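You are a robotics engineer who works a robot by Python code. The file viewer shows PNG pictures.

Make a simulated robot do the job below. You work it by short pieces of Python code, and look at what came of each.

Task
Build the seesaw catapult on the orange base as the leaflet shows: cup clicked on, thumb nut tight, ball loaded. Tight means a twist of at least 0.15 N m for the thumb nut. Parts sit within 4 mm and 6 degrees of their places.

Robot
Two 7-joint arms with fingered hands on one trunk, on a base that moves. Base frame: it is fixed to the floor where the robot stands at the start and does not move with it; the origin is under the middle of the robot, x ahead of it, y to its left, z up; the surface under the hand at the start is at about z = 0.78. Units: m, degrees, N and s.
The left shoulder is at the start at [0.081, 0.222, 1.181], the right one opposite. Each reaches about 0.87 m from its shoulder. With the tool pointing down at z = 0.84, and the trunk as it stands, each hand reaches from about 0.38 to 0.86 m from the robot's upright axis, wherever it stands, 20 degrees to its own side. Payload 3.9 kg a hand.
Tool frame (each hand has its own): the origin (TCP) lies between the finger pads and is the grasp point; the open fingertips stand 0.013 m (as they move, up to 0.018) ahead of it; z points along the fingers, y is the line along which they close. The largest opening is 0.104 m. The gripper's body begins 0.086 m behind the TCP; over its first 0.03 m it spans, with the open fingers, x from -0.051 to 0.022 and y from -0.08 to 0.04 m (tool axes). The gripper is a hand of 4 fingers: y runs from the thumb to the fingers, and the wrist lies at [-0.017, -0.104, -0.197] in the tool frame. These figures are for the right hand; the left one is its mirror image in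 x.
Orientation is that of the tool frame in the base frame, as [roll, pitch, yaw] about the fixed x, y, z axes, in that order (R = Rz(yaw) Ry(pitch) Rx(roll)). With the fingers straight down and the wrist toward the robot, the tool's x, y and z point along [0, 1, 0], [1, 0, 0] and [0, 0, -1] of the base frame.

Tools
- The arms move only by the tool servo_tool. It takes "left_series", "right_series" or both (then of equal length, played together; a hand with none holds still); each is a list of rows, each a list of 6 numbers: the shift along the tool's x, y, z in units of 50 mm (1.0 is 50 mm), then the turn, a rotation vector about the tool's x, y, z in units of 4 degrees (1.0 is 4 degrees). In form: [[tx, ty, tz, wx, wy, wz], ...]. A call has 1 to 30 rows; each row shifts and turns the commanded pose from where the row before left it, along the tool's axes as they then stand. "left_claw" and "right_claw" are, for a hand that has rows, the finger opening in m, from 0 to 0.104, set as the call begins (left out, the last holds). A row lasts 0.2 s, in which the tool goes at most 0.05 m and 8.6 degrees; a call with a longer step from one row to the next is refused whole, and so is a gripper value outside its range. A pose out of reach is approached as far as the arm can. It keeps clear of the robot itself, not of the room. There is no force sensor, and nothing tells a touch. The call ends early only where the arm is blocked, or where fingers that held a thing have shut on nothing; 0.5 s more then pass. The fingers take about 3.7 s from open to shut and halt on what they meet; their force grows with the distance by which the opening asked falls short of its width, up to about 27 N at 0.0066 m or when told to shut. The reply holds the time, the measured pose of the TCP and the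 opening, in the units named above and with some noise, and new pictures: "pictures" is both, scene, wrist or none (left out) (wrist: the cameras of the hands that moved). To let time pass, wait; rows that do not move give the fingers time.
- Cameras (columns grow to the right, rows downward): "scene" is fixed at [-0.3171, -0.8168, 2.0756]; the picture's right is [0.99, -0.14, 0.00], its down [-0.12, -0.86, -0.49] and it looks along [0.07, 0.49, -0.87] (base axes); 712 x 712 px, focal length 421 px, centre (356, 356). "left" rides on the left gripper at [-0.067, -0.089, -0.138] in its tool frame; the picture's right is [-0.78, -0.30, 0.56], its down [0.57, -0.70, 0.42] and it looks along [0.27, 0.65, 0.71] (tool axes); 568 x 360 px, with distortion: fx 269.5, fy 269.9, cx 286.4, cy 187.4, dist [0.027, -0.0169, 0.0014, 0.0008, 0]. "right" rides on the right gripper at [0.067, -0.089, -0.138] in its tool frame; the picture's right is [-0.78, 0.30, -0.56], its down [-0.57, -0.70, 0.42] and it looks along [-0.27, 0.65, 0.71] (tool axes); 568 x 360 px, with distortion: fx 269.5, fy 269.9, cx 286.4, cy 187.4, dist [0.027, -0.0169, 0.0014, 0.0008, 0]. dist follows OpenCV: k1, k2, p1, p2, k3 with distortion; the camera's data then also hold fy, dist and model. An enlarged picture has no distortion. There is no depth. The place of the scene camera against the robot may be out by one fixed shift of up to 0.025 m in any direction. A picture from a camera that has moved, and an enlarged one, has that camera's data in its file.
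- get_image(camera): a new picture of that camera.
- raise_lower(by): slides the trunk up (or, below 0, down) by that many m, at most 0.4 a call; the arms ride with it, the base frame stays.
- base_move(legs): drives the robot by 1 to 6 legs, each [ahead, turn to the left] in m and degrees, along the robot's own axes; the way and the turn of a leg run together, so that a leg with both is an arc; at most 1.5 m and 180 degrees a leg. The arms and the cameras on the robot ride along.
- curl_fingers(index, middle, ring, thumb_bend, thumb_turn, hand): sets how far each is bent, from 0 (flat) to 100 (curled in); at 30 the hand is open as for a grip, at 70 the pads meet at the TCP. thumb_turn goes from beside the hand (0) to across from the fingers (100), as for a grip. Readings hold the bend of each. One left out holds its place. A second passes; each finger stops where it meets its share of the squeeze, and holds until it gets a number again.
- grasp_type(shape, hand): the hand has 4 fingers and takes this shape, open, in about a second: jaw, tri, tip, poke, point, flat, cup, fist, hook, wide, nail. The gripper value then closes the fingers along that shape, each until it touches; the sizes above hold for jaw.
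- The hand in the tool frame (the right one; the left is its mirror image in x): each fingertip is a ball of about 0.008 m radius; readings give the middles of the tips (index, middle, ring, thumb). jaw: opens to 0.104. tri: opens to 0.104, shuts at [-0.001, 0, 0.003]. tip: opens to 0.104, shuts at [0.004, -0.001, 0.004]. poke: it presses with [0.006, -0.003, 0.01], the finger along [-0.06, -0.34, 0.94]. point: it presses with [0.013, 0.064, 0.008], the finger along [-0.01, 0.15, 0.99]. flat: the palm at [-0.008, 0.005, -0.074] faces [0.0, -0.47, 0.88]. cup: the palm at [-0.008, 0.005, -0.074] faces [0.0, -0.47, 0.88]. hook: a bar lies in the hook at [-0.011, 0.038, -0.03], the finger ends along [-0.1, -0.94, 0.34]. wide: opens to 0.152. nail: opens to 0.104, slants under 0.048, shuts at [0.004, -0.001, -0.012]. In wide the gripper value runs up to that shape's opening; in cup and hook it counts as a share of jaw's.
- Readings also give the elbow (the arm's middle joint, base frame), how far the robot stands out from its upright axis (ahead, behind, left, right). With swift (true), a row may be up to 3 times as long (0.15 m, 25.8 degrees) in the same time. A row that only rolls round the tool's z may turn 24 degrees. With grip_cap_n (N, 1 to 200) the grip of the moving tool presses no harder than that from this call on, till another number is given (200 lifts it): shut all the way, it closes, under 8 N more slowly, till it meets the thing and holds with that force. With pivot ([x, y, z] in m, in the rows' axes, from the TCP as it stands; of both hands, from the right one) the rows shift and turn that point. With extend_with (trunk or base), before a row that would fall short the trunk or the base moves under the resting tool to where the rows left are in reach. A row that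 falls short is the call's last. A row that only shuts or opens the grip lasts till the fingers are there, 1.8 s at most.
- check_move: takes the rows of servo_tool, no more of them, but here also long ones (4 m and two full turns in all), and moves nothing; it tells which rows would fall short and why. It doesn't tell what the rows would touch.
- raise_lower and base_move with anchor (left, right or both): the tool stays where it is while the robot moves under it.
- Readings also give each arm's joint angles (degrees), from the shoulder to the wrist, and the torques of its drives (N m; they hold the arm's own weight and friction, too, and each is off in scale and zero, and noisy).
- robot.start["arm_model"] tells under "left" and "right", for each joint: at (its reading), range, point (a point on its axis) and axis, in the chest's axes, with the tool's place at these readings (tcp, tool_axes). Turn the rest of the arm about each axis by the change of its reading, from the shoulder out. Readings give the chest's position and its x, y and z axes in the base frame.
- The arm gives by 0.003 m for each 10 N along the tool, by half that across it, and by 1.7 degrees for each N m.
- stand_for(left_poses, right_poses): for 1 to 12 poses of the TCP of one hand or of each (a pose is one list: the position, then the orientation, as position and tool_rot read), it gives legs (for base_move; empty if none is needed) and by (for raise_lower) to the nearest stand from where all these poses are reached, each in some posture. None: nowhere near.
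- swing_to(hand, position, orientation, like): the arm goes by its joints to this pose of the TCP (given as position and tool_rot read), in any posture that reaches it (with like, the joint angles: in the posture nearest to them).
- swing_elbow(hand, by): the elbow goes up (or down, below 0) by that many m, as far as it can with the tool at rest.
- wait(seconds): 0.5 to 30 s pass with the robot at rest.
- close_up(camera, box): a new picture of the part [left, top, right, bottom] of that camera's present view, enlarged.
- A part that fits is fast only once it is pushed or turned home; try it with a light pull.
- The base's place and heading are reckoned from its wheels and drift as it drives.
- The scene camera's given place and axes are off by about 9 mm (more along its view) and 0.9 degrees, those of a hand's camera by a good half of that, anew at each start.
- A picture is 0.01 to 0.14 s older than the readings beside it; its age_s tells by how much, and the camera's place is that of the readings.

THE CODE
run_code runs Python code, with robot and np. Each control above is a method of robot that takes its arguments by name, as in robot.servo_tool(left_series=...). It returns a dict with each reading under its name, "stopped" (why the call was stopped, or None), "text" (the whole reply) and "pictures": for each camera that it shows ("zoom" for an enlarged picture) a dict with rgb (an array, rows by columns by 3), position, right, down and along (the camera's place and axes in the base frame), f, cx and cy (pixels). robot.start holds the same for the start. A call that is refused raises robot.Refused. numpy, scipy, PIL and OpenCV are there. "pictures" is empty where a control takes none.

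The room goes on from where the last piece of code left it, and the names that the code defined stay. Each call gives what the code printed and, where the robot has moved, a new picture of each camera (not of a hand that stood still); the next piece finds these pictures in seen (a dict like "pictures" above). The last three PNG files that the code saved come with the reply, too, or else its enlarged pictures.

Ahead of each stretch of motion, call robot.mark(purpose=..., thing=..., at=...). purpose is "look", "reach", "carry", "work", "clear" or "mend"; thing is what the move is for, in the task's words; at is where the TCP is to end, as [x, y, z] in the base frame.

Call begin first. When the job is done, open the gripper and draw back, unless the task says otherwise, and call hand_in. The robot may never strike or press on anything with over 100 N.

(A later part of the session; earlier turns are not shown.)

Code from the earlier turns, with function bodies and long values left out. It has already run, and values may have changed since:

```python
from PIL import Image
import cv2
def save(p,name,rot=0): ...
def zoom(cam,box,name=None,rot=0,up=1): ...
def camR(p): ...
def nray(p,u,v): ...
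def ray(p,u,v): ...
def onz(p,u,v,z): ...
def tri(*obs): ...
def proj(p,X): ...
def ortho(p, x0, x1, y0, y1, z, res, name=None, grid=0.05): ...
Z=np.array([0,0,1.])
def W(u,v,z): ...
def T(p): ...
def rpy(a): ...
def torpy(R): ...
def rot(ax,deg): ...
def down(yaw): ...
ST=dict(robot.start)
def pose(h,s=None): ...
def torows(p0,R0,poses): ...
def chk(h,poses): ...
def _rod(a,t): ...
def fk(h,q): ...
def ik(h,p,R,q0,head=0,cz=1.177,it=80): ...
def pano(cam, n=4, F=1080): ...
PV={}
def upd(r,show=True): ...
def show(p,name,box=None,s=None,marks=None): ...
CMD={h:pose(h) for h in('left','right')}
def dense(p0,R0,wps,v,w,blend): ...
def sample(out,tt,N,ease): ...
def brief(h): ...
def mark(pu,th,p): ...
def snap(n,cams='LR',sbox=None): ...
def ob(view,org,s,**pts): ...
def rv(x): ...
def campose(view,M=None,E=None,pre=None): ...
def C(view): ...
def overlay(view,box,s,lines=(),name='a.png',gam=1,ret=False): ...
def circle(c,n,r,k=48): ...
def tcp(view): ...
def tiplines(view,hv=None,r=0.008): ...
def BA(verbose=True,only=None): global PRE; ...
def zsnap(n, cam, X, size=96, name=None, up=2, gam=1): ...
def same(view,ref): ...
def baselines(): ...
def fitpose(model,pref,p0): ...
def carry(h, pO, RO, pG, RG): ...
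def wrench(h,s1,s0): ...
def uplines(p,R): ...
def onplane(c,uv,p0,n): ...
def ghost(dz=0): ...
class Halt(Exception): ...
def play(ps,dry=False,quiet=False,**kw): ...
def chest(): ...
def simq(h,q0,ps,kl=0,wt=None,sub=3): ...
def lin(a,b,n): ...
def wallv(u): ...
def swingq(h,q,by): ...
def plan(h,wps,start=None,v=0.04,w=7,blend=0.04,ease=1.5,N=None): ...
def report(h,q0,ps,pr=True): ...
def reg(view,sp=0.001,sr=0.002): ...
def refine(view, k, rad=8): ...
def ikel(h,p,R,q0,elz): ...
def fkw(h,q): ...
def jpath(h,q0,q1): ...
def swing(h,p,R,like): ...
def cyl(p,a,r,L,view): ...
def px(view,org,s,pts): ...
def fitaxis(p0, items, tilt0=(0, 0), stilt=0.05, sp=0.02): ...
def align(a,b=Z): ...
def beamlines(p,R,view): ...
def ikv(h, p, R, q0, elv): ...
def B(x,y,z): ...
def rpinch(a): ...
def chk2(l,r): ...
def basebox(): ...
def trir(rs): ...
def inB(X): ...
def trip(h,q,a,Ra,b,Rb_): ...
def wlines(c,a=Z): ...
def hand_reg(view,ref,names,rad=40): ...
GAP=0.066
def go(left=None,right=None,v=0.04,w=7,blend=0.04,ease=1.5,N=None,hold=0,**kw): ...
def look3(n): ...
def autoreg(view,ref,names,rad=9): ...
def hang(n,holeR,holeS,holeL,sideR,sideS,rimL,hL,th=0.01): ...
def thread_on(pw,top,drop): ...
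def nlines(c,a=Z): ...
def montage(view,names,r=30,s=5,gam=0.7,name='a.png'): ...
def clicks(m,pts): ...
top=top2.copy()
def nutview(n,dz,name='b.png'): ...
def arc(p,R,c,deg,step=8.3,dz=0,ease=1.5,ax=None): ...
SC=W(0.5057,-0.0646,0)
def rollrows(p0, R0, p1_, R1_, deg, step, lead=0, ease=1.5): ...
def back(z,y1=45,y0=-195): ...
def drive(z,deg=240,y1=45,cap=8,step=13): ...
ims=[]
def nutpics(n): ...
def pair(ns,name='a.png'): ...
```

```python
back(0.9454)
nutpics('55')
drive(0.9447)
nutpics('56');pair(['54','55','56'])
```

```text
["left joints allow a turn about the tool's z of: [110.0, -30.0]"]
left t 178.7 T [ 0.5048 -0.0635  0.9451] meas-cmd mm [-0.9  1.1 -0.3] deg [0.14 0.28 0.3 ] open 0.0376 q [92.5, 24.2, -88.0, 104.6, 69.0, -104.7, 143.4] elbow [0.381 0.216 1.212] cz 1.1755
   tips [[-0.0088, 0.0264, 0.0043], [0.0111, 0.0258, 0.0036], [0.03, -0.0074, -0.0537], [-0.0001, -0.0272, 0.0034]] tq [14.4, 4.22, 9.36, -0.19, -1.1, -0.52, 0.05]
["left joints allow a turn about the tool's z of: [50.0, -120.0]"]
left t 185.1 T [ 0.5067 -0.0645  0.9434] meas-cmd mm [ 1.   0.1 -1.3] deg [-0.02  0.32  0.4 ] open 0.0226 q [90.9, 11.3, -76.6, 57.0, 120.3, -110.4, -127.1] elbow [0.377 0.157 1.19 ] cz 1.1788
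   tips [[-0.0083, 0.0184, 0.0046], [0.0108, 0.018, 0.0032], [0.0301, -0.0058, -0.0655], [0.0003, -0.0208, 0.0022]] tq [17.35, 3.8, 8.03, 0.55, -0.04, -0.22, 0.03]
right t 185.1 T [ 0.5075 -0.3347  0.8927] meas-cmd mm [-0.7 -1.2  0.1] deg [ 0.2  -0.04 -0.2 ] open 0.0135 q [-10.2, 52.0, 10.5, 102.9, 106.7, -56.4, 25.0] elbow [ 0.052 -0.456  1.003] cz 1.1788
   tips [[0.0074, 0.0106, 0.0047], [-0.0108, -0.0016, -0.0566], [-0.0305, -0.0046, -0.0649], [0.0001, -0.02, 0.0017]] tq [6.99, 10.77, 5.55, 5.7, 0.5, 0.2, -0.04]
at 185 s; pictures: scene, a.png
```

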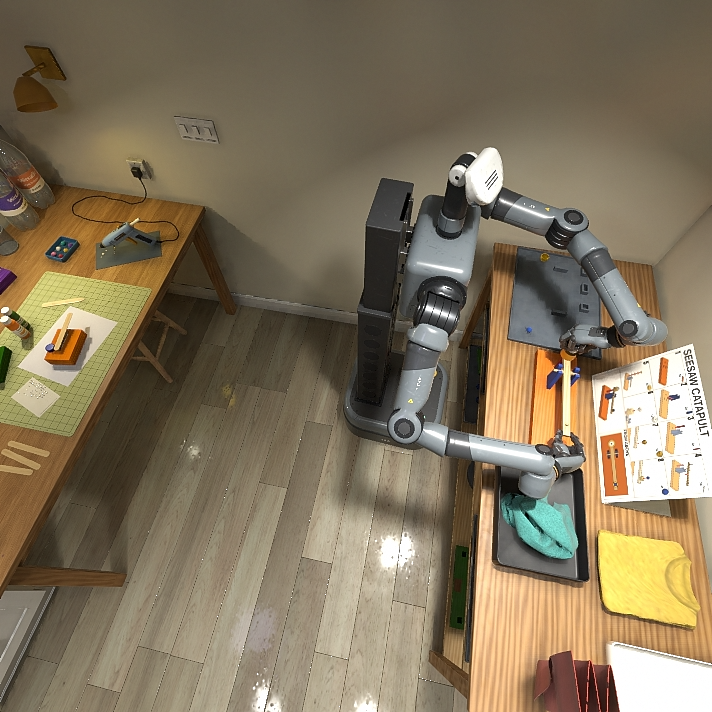

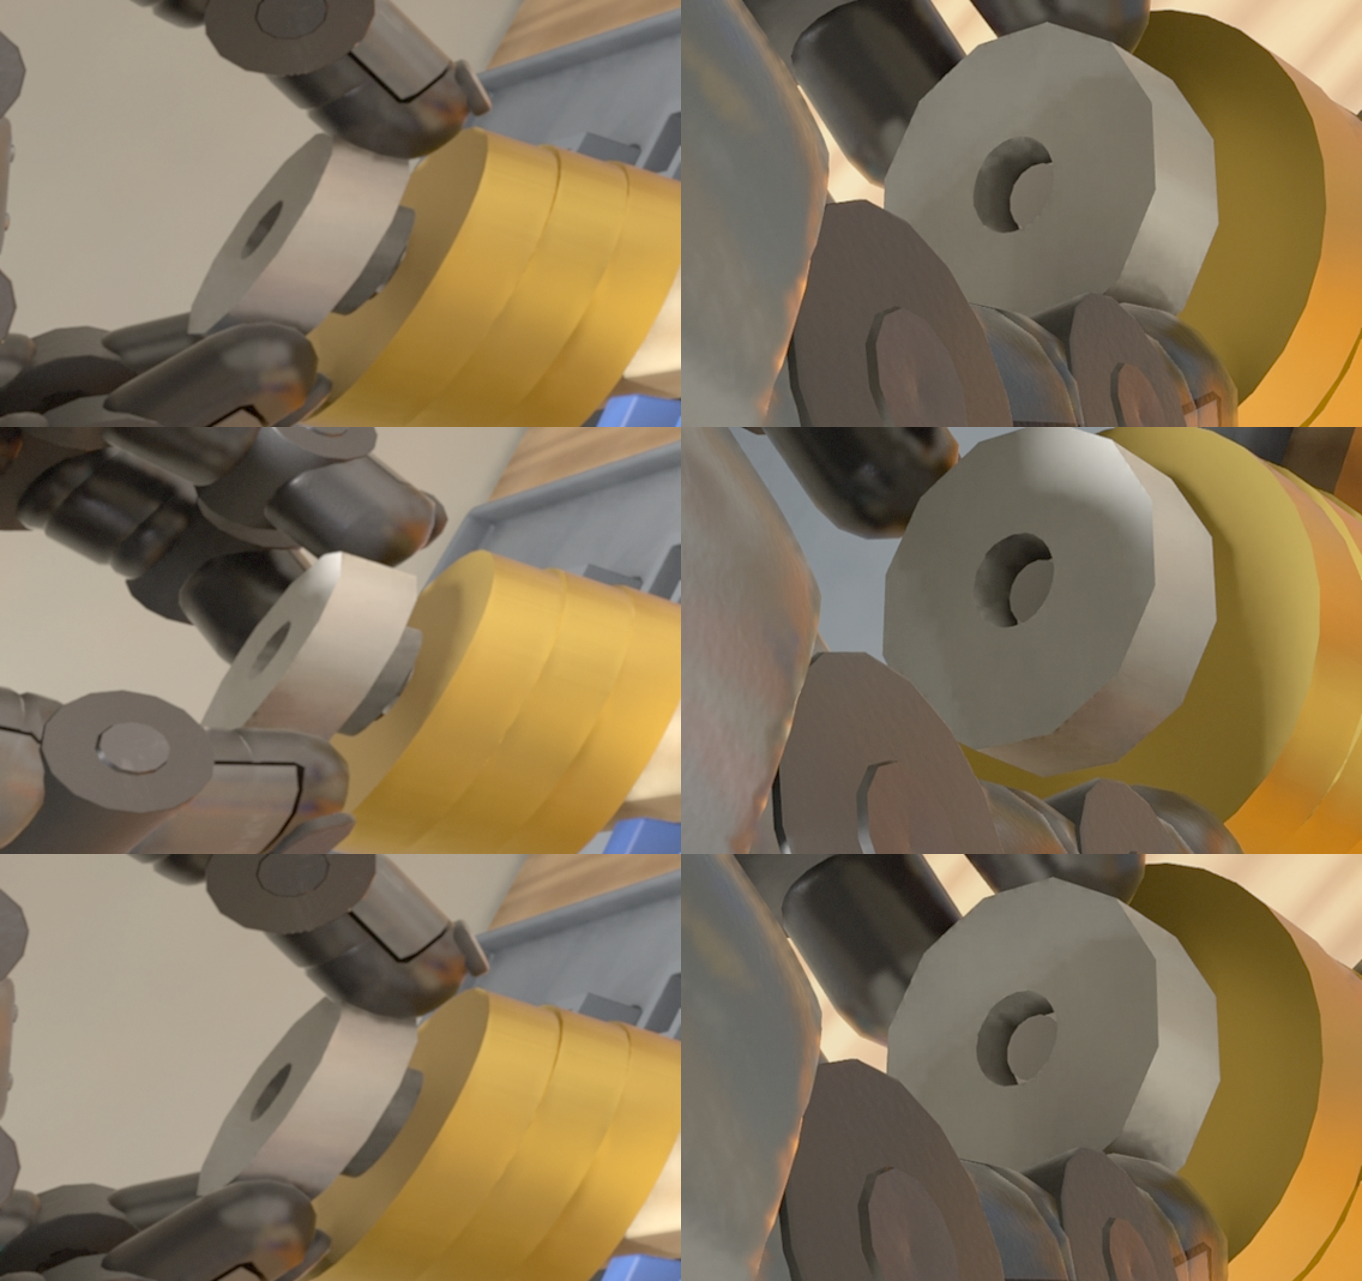

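```python
back(0.9452)
ps=rollrows(*CMD['left'],SC+Z*0.9448,down(-45),-90,10,0,2.5)
mark('work','thumb nut',ps[-1][0])
play({'left':[CMD['left']]},left_claw=0,grip_cap_n=14)
assert 0.019<ST['left_opening']<0.027
nutpics('57')
play({'left':ps});brief('right')
nutpics('58');pair(['56','57','58'])
```

```text
["left joints allow a turn about the tool's z of: [110.0, -40.0]"]
left t 189.9 T [ 0.5049 -0.065   0.944 ] meas-cmd mm [-0.8 -0.4 -1.2] deg [ 0.14 -0.28  0.3 ] open 0.0386 q [102.9, 24.2, -96.5, 105.2, 77.4, -95.8, 146.6] elbow [0.376 0.203 1.263] cz 1.1751
   tips [[-0.0092, 0.0259, 0.003], [0.0113, 0.0265, 0.0025], [0.0299, -0.0065, -0.0538], [0.0003, -0.027, 0.0034]] tq [15.04, 5.5, 8.69, -1.71, -1.08, -0.48, 0.04]
["left joints allow a turn about the tool's z of: [110.0, -40.0]"]
left t 191.6 T [ 0.5051 -0.0653  0.9439] meas-cmd mm [-0.6 -0.7 -1.3] deg [ 0.14 -0.14  0.1 ] open 0.0229 q [102.9, 24.1, -96.5, 105.1, 77.4, -95.7, 146.4] elbow [0.376 0.203 1.263] cz 1.1751
   tips [[-0.0087, 0.0202, 0.0042], [0.0108, 0.0174, 0.0043], [0.0301, -0.0075, -0.0601], [-0.0002, -0.0193, 0.0031]] tq [14.15, 5.89, 8.34, -1.74, -1.09, -0.68, 0.08]
["left joints allow a turn about the tool's z of: [20.0, -130.0]"]
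left t 194.4 T [ 0.5058 -0.0634  0.9453] meas-cmd mm [0.1 1.2 0.5] deg [-0.    0.14  0.3 ] open 0.0228 q [102.9, 49.8, -108.6, 121.0, 52.3, -35.7, 71.6] elbow [0.342 0.328 1.29 ] cz 1.1778
   tips [[-0.0082, 0.0192, 0.004], [0.0108, 0.0174, 0.0043], [0.03, -0.0041, -0.064], [0.0001, -0.0194, 0.0012]] tq [14.58, 4.37, 9.0, -1.33, -0.84, 0.58, 0.11]
right t 194.4 T [ 0.5082 -0.3339  0.892 ] meas-cmd mm [-0.1 -0.3 -0.6] deg [ 0.14  0.05 -0.11] open 0.0132 q [-10.2, 52.0, 10.4, 102.9, 106.7, -56.4, 25.0] elbow [ 0.052 -0.456  1.004] cz 1.1778
   tips [[0.0074, 0.0106, 0.0047], [-0.0108, -0.0016, -0.0566], [-0.0305, -0.0046, -0.0649], [0.0004, -0.0188, 0.0027]] tq [7.04, 10.89, 5.82, 5.69, 0.46, 0.33, 0.01]
at 194 s; pictures: scene, left, a.png
```

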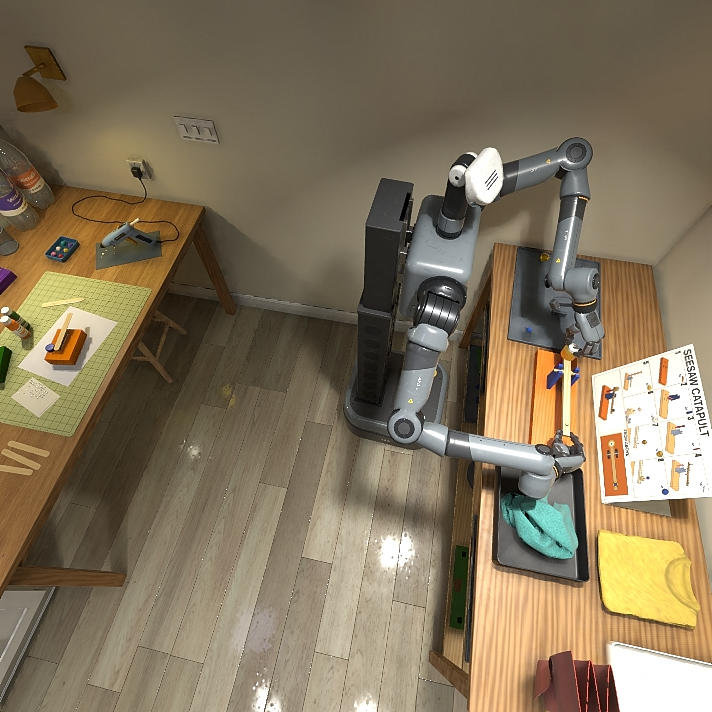

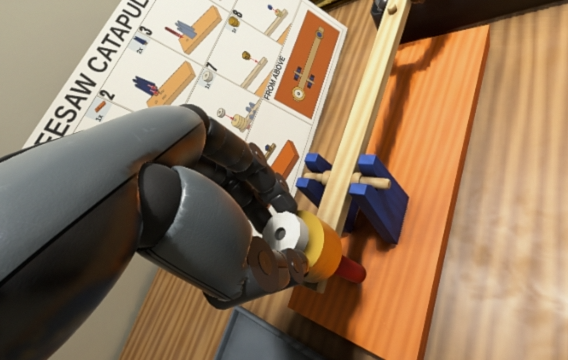

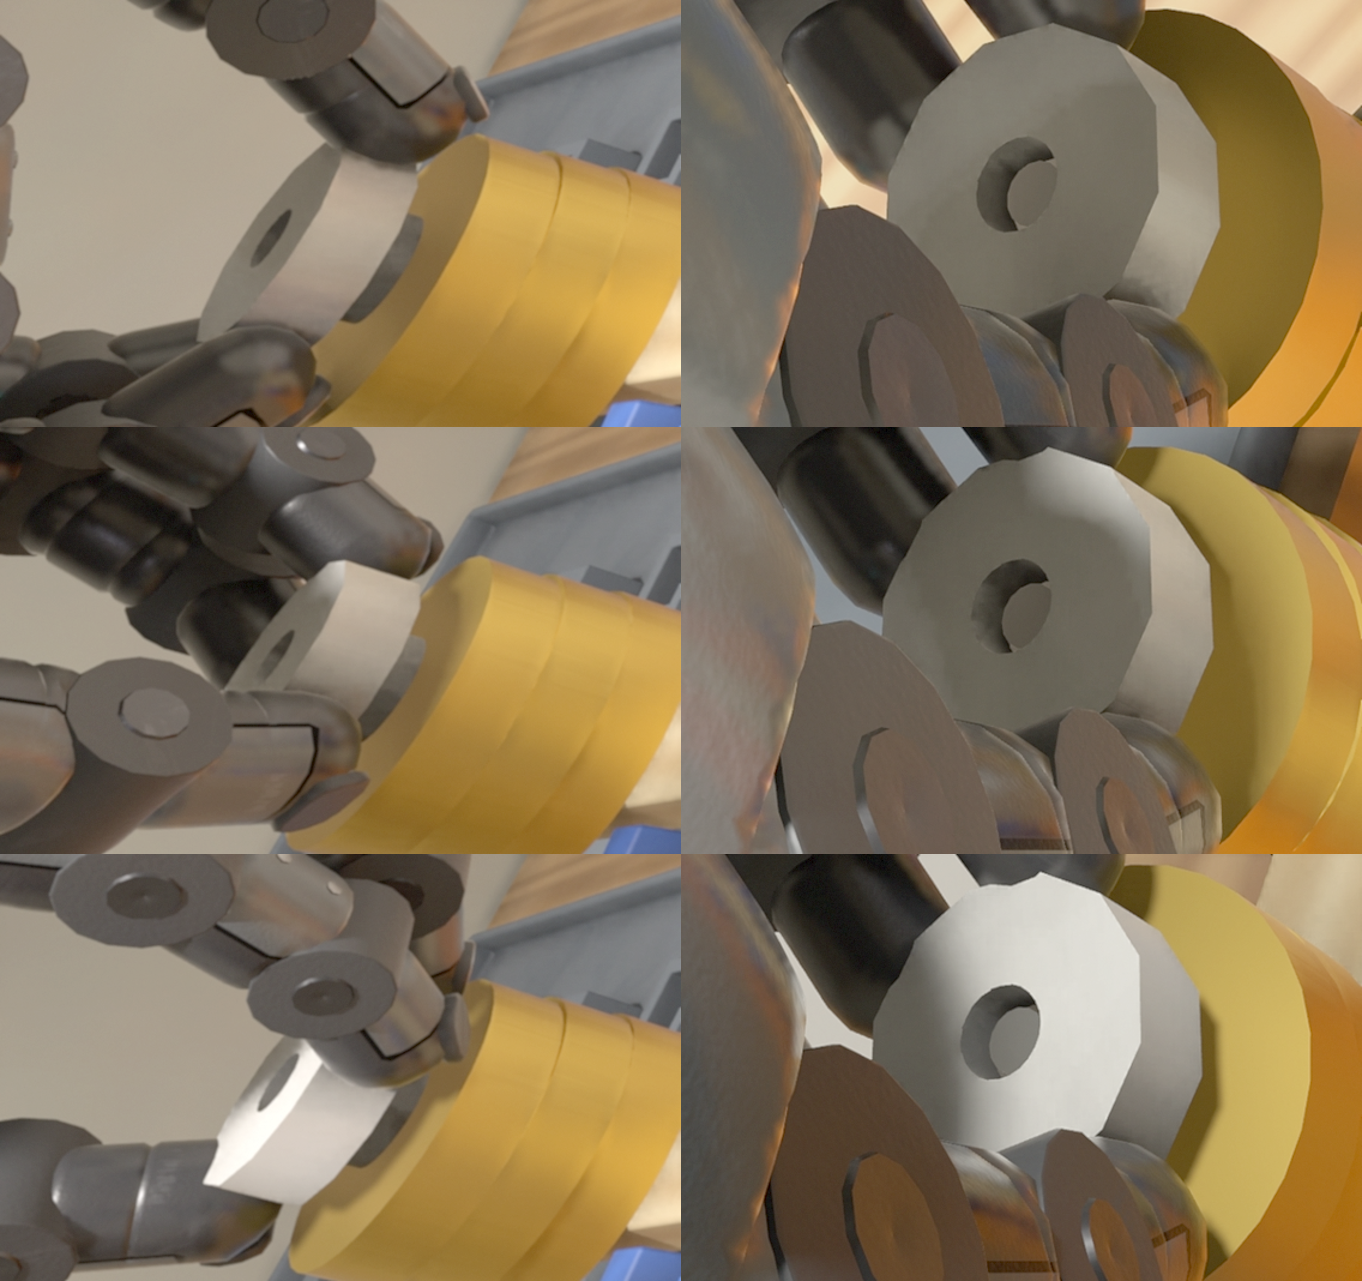

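```python
snap('58','L')
def turn(deg,step=8.3,dz=0,**kw):
    p,R=CMD['left'];ps=rollrows(p,R,p+Z*dz,rot(Z,-deg)@R,-deg,step,0,2.0)
    g,_=report('left',ST['left_joint angles'],ps);assert g>GAP
    mark('work','thumb nut',ps[-1][0]);play({'left':ps},**kw);brief('right')
turn(75,10)
nutpics('59');pair(['57','58','59'])
```

```text
left wall gap 0.171 elbow zmin 1.223 end [0.371 0.294 1.223] q [ 89.  39. -82.  90. 129. -61. -63.] margins [ 57.  62.  32.  23.  35.  54. 104.]
["left joints allow a turn about the tool's z of: [130.0, -40.0]"]
left t 196.7 T [ 0.5063 -0.0638  0.9452] meas-cmd mm [0.6 0.8 0.4] deg [-0.41 -0.11  0.3 ] open 0.0222 q [88.0, 39.7, -81.0, 90.1, 127.7, -61.5, -62.9] elbow [0.367 0.299 1.217] cz 1.1776
   tips [[-0.0082, 0.0192, 0.004], [0.0103, 0.0173, 0.0042], [0.03, -0.0041, -0.064], [0.0, -0.02, 0.0029]] tq [17.46, 3.26, 11.32, -0.56, 0.33, 0.86, 0.06]
right t 196.7 T [ 0.5083 -0.3349  0.8927] meas-cmd mm [ 0.  -1.4  0.1] deg [ 0.09 -0.02 -0.19] open 0.0134 q [-10.2, 52.0, 10.5, 102.9, 106.7, -56.4, 25.0] elbow [ 0.052 -0.456  1.004] cz 1.1776
   tips [[0.0074, 0.0106, 0.0047], [-0.0108, -0.0016, -0.0566], [-0.0305, -0.0046, -0.0649], [0.0004, -0.0188, 0.0027]] tq [7.74, 10.83, 5.62, 5.65, 0.79, 0.16, -0.04]
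at 197 s; pictures: scene, left, L.png, a.png
```

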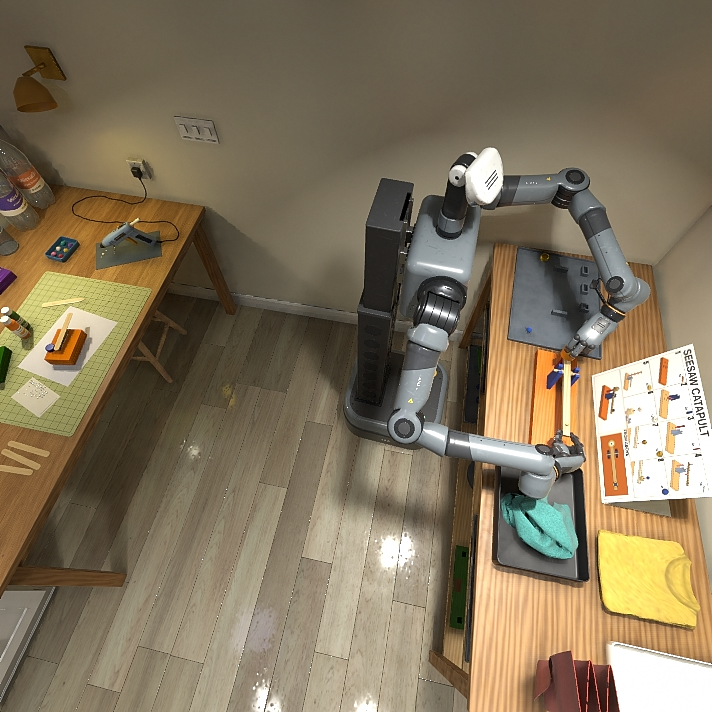

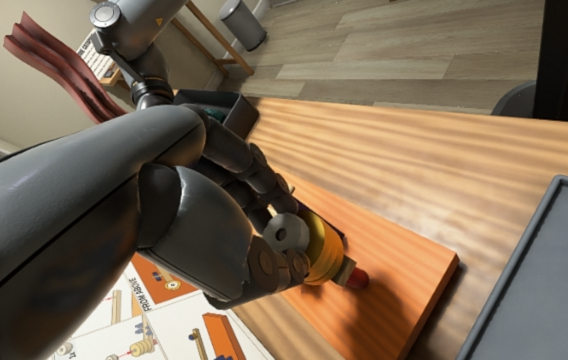

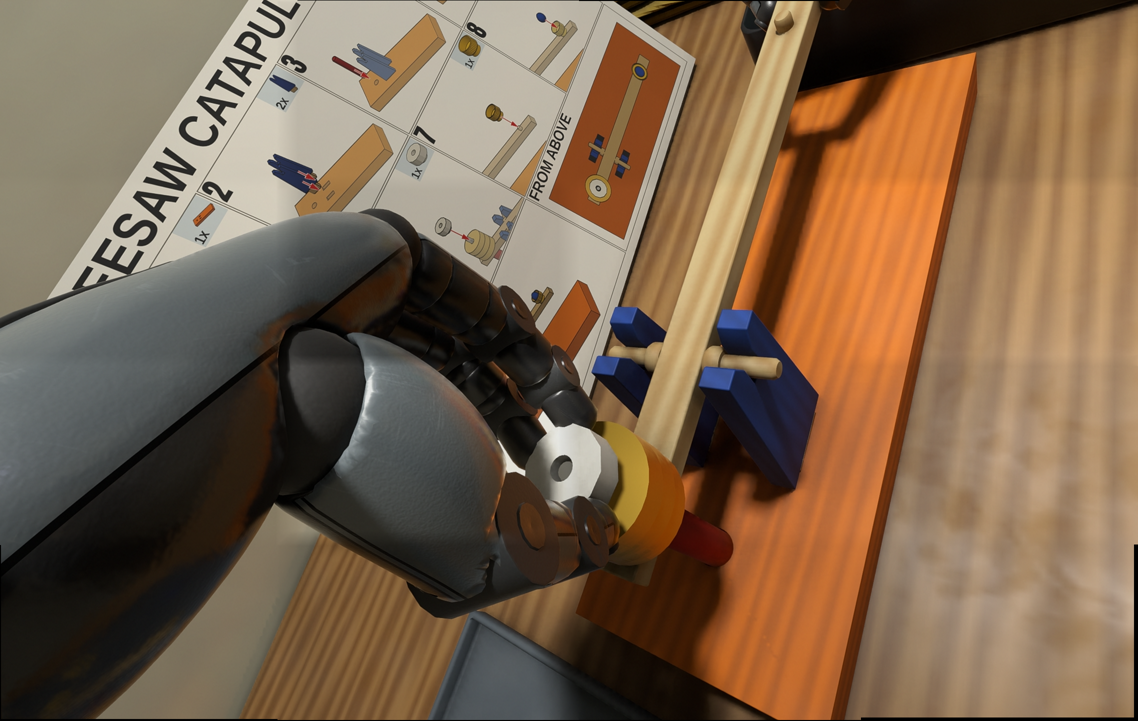

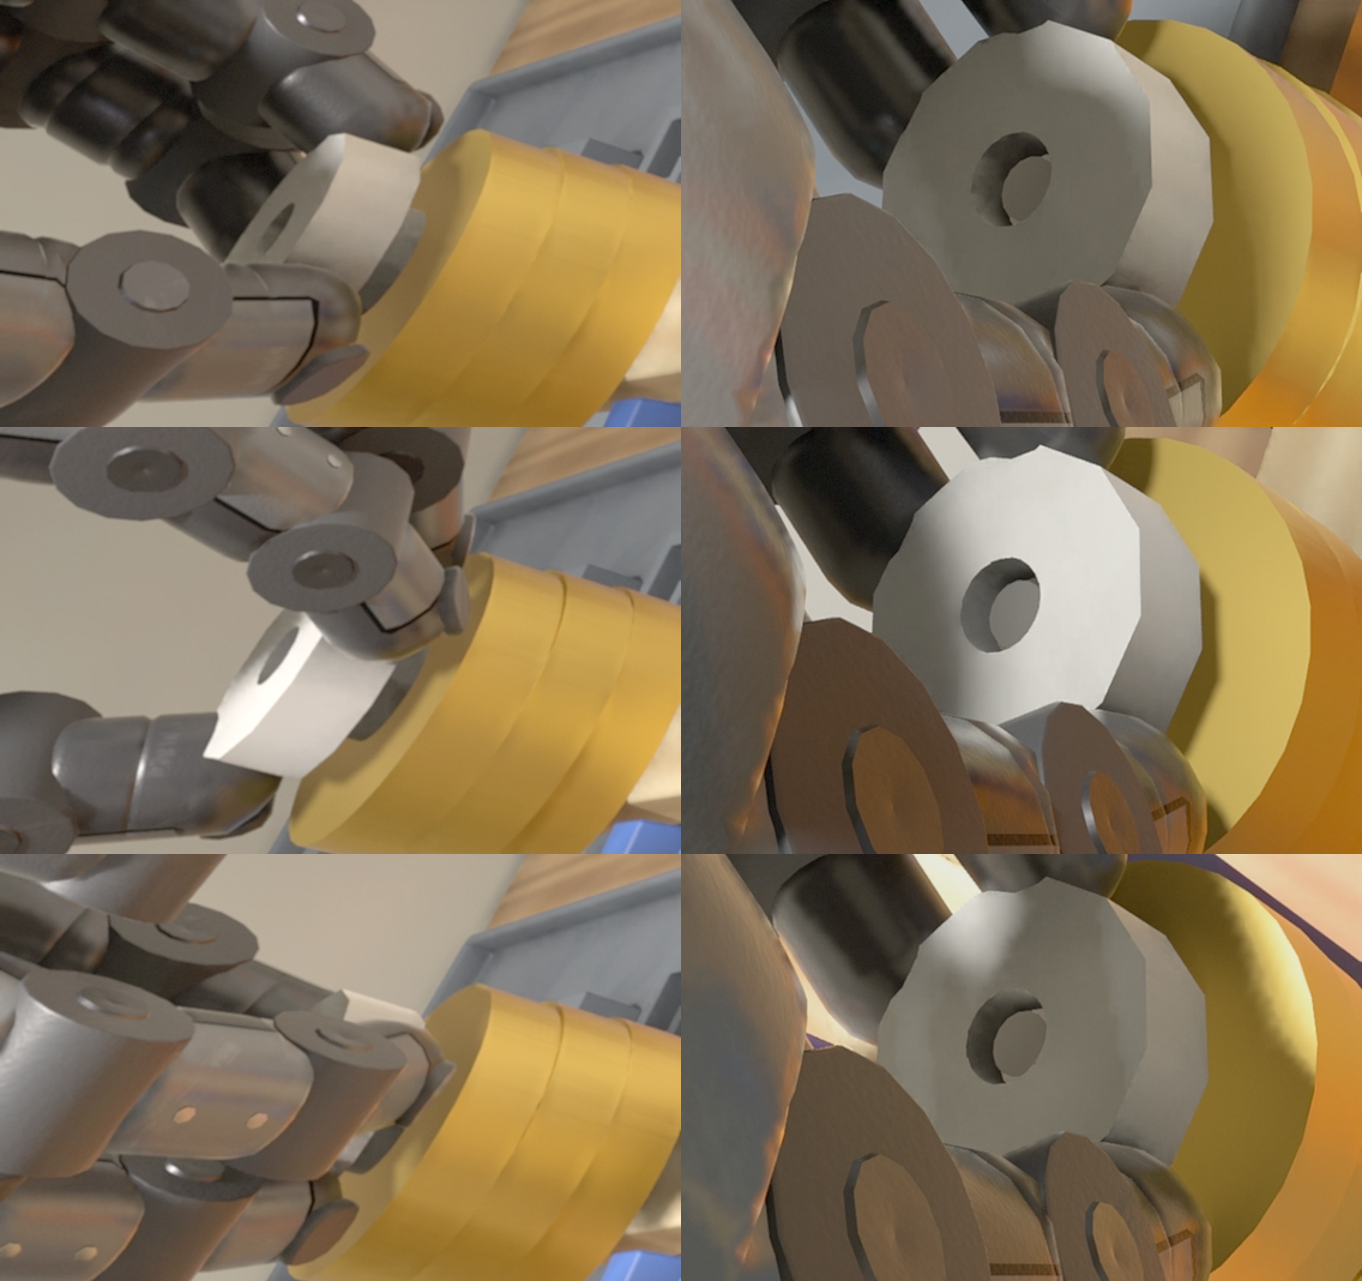

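```python
turn(75,10)
nutpics('60');pair(['56','59','60'])
```

```text
left wall gap 0.207 elbow zmin 1.195 end [0.377 0.157 1.195] q [  92.   12.  -78.   58.  121. -110. -127.] margins [78. 35. 66. 55. 34.  5. 45.]
["left joints allow a turn about the tool's z of: [50.0, -120.0]"]
left t 199.2 T [ 0.5061 -0.0668  0.9454] meas-cmd mm [ 0.4 -2.2  0.6] deg [-0.36  0.2   0.2 ] open 0.0222 q [92.3, 11.8, -78.2, 57.5, 122.3, -109.6, -127.7] elbow [0.376 0.157 1.198] cz 1.1735
   tips [[-0.0082, 0.0192, 0.004], [0.0103, 0.0173, 0.0042], [0.03, -0.0041, -0.064], [0.0, -0.02, 0.0029]] tq [17.78, 4.16, 7.78, 1.02, 0.25, 0.35, -0.08]
right t 199.2 T [ 0.5083 -0.3352  0.8926] meas-cmd mm [ 0.  -1.6  0. ] deg [ 0.2  -0.04 -0.2 ] open 0.0139 q [-10.3, 52.3, 10.8, 103.2, 106.8, -56.5, 25.4] elbow [ 0.053 -0.456  1.002] cz 1.1735
   tips [[0.0074, 0.0106, 0.0047], [-0.0108, -0.0016, -0.0566], [-0.0305, -0.0046, -0.0649], [0.0005, -0.0194, 0.0019]] tq [7.36, 10.56, 5.3, 5.51, 0.78, 0.11, -0.06]
at 199 s; pictures: scene, left, a.png
```

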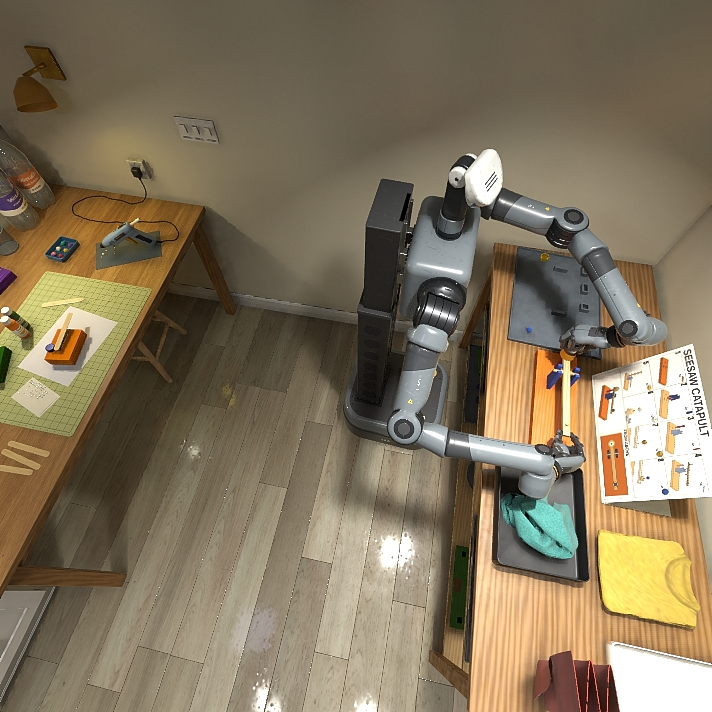

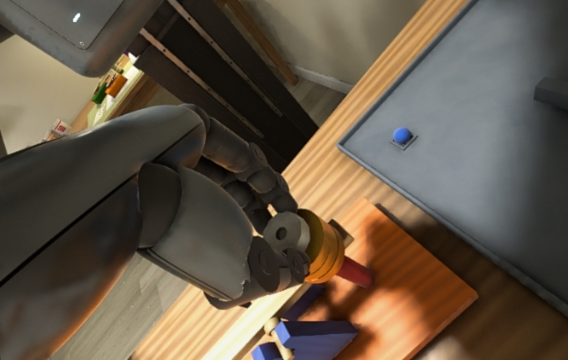

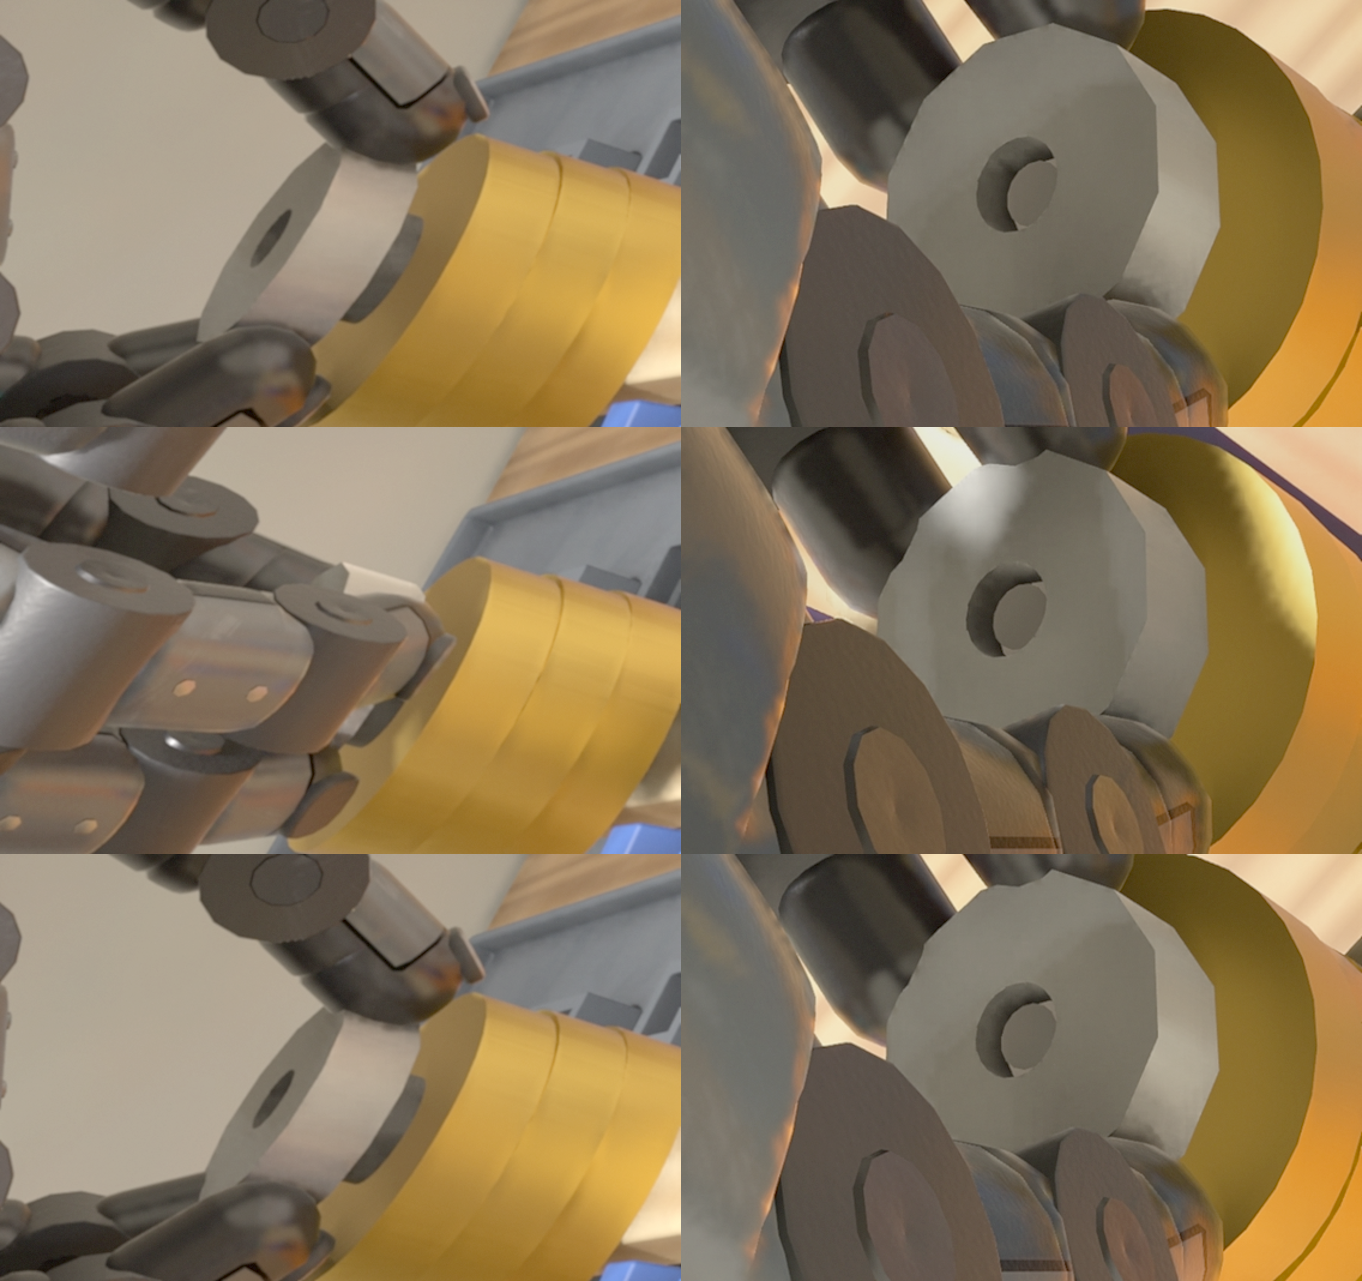

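```python
def toview(v,ref,box,s,gam=0.6):
    # picture v drawn in the pixel grid of ref (same camera, other crop)
    a=PV[ref];b=PV[v];k=b['f']/a['f']
    M=np.array([[k/s,0,(box[0]-a['cx'])*k+b['cx']],[0,k/s,(box[1]-a['cy'])*k+b['cy']]])
    im=cv2.warpAffine(b['rgb'].astype('uint8'),M,(int((box[2]-box[0])*s),int((box[3]-box[1])*s)),flags=cv2.INTER_CUBIC|cv2.WARP_INVERSE_MAP)
    return (255*(im/255.)**gam).astype('uint8')
def track(ref,v,uv,rad=12,sr=18):
    a=PV[ref];b=PV[v];u,w=uv
    tp=cv2.getRectSubPix(a['rgb'].astype('uint8'),(2*rad+1,2*rad+1),(u,w))
    u2=(u-a['cx'])/a['f']*b['f']+b['cx'];v2=(w-a['cy'])/a['f']*b['f']+b['cy']
    S=cv2.getRectSubPix(b['rgb'].astype('uint8'),(2*(rad+sr)+1,2*(rad+sr)+1),(u2,v2))
    up=lambda x:cv2.resize(x,None,fx=5,fy=5,interpolation=cv2.INTER_CUBIC)
    m=cv2.matchTemplate(up(S),up(tp),cv2.TM_CCOEFF_NORMED);_,sc,_,l=cv2.minMaxLoc(m)
    return np.array(l)/5-sr,round(sc,2)
F={'hole':(273/1.2,238/1.2),'collar':(352/1.2,320/1.2),'wcorner':(482/1.2,145/1.2),'w2':(556/1.2,160/1.2),'w3':(626/1.2,178/1.2),'wbot':(660/1.2,318/1.2),'upr':(625/1.2,405/1.2)}
for v in('R52z','R54z','R56z','R60z'):
    print(v,{k:track('R56z',v,uv,20 if k=='hole' else 12) for k,uv in F.items()})
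ims=[toview(v,'R56z',[150,90,568,356],1.65) for v in('R52z','R54z','R56z','R60z')]
Image.fromarray(np.vstack([np.hstack(ims[:2]),np.hstack(ims[2:])])).save('a.png')
ims=[toview(v,'L56z',[220,90,340,210],4) for v in('L52z','L54z','L56z','L57z','L59z','L60z')]
Image.fromarray(np.vstack([np.hstack(ims[:3]),np.hstack(ims[3:])])).save('b.png')
```

```text
R52z {'hole': (array([-13.8,  -1.2]), 1.0), 'collar': (array([-13.6,  -1. ]), 0.99), 'wcorner': (array([-2.2,  1.8]), 0.99), 'w2': (array([-2.8,  1.2]), 0.96), 'w3': (array([-2.2,  1.8]), 1.0), 'wbot': (array([-1.6,  0.6]), 1.0), 'upr': (array([-3. ,  2.8]), 1.0)}
R54z {'hole': (array([-7.2, -1.8]), 1.0), 'collar': (array([-7.6, -1.2]), 1.0), 'wcorner': (array([-1.2,  0.2]), 1.0), 'w2': (array([-1.4,  0.4]), 0.99), 'w3': (array([-1.2,  0.4]), 1.0), 'wbot': (array([-1.2,  0. ]), 1.0), 'upr': (array([-1.8,  0.8]), 1.0)}
R56z {'hole': (array([0., 0.]), 1.0), 'collar': (array([0., 0.]), 1.0), 'wcorner': (array([0., 0.]), 1.0), 'w2': (array([0., 0.]), 1.0), 'w3': (array([0., 0.]), 1.0), 'wbot': (array([0., 0.]), 1.0), 'upr': (array([0., 0.]), 1.0)}
R60z {'hole': (array([2.2, 5.4]), 1.0), 'collar': (array([1.8, 5.4]), 1.0), 'wcorner': (array([-2.6,  4. ]), 1.0), 'w2': (array([-3.2,  3.4]), 0.94), 'w3': (array([-2.6,  4.2]), 1.0), 'wbot': (array([-2.8,  4.2]), 1.0), 'upr': (array([-3.8,  5.2]), 1.0)}
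at 199 s; pictures: a.png, b.png
```

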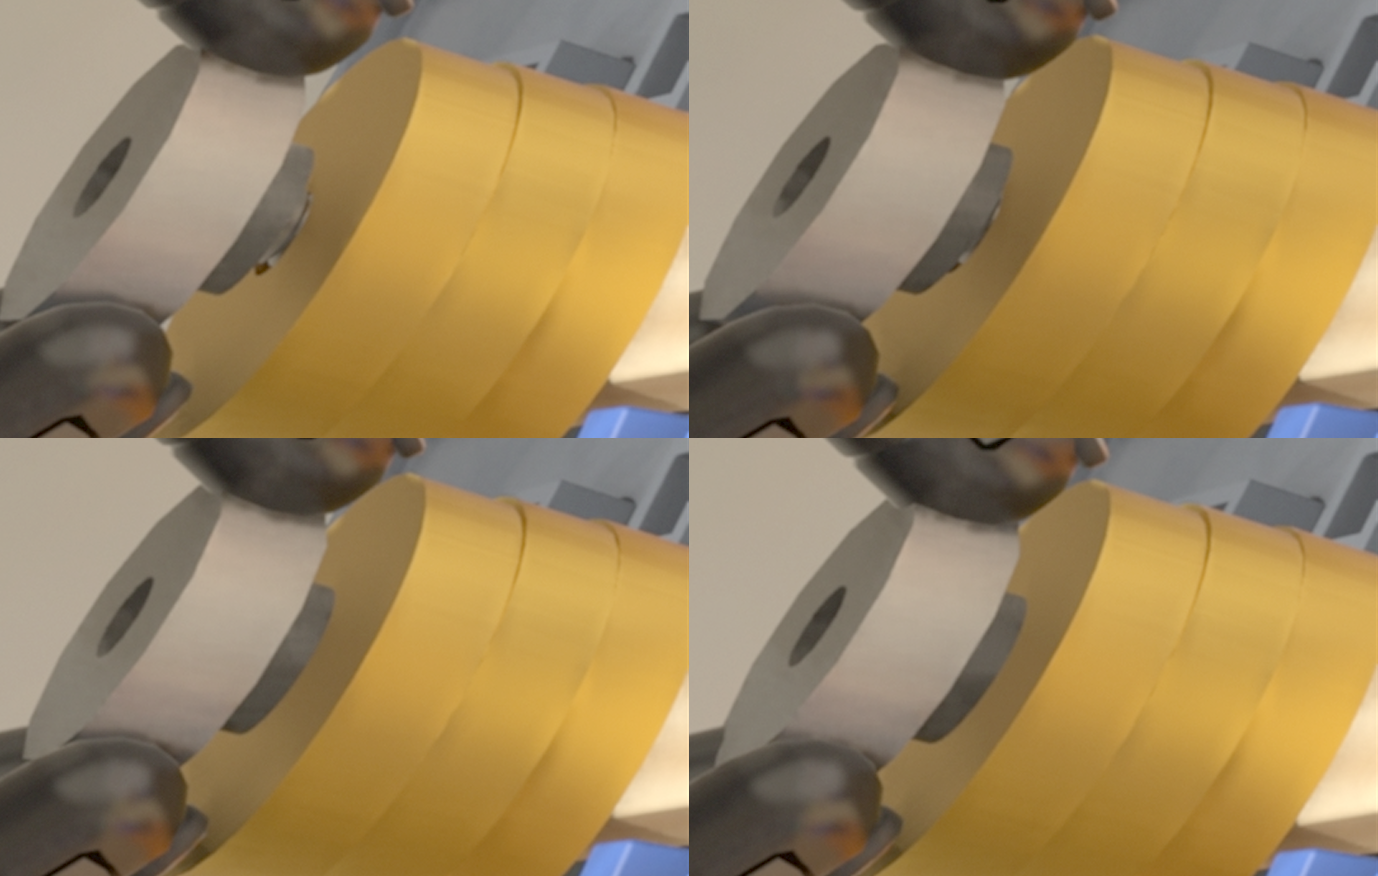

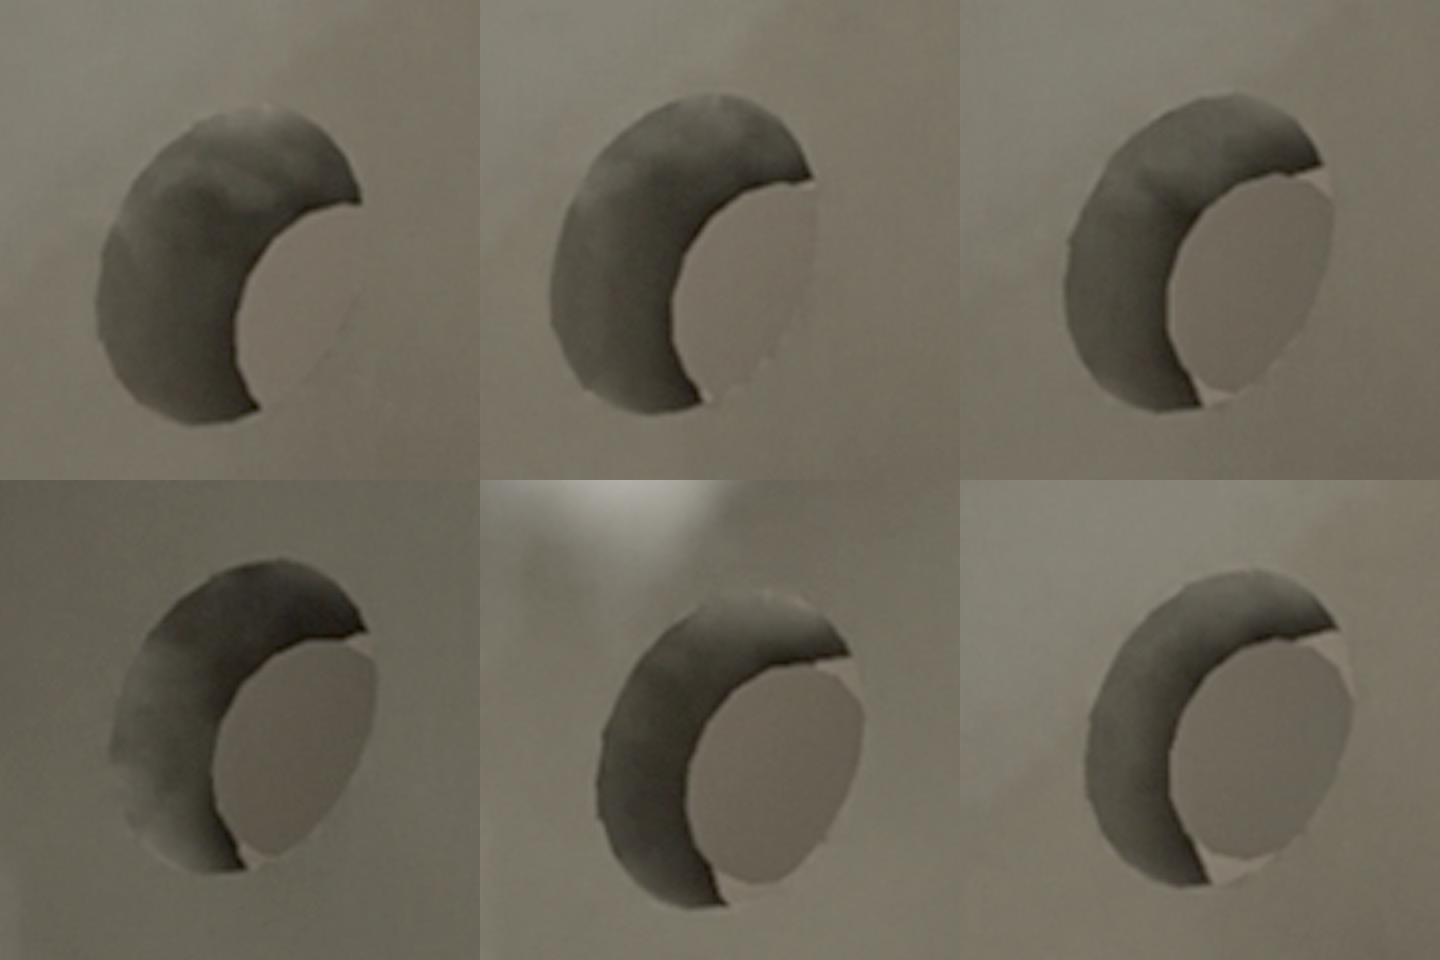

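```python
back(0.9452,y1=15)
mark('work','thumb nut',CMD['left'][0])
play({'left':[CMD['left']]},left_claw=0,grip_cap_n=14)
assert 0.019<ST['left_opening']<0.027
nutpics('61');s61=dict(ST)
turn(60,8.3)
nutpics('62');pair(['60','61','62'])
```

```text
["left joints allow a turn about the tool's z of: [80.0, -70.0]"]
left t 203.6 T [ 0.5064 -0.0639  0.9447] meas-cmd mm [ 0.7  0.7 -0.5] deg [-0.19 -0.05  0.4 ] open 0.0372 q [102.7, 34.0, -100.6, 116.7, 61.4, -80.6, 126.1] elbow [0.371 0.249 1.272] cz 1.1772
   tips [[-0.0097, 0.0271, 0.004], [0.0117, 0.0259, 0.0035], [0.0303, -0.0072, -0.0539], [-0.0002, -0.0274, 0.0035]] tq [13.67, 5.92, 8.54, -0.71, -1.09, -0.48, 0.11]
["left joints allow a turn about the tool's z of: [80.0, -70.0]"]
left t 205.1 T [ 0.5064 -0.0635  0.9444] meas-cmd mm [ 0.7  1.1 -0.8] deg [-0.03  0.1   0.3 ] open 0.0228 q [102.7, 33.9, -100.6, 116.7, 61.5, -80.5, 125.9] elbow [0.371 0.249 1.272] cz 1.1773
   tips [[-0.0077, 0.0178, 0.0038], [0.0109, 0.0176, 0.004], [0.0298, -0.007, -0.0575], [-0.0004, -0.0207, 0.0032]] tq [14.43, 4.76, 8.58, -1.18, -1.19, -0.45, 0.11]
left wall gap 0.171 elbow zmin 1.273 end [0.346 0.326 1.287] q [ 103.   50. -108.  121.   53.  -36.   71.] margins [ 67.  57.  39.  22. 104.  36.  48.]
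["left joints allow a turn about the tool's z of: [20.0, -130.0]"]
left t 207.6 T [ 0.5067 -0.0642  0.944 ] meas-cmd mm [ 1.   0.4 -1.2] deg [-0.21 -0.07  0.1 ] open 0.0211 q [101.6, 50.1, -107.2, 121.1, 52.3, -36.6, 70.5] elbow [0.345 0.33  1.278] cz 1.1774
   tips [[-0.0079, 0.0175, 0.0038], [0.0109, 0.0176, 0.004], [0.0298, -0.0043, -0.0641], [-0.0001, -0.0197, 0.0028]] tq [14.18, 4.63, 8.65, -1.19, -0.74, 0.25, 0.02]
right t 207.6 T [ 0.5079 -0.3338  0.8914] meas-cmd mm [-0.3 -0.2 -1.2] deg [ 0.09 -0.02 -0.19] open 0.0138 q [-10.2, 52.0, 10.5, 103.0, 106.7, -56.3, 25.0] elbow [ 0.05  -0.456  1.002] cz 1.1774
   tips [[0.0074, 0.0106, 0.0047], [-0.0108, -0.0016, -0.0566], [-0.0305, -0.0046, -0.0649], [0.0005, -0.0194, 0.0019]] tq [6.45, 11.4, 5.77, 5.13, 0.14, 0.38, 0.01]
at 208 s; pictures: scene, left, a.png
```

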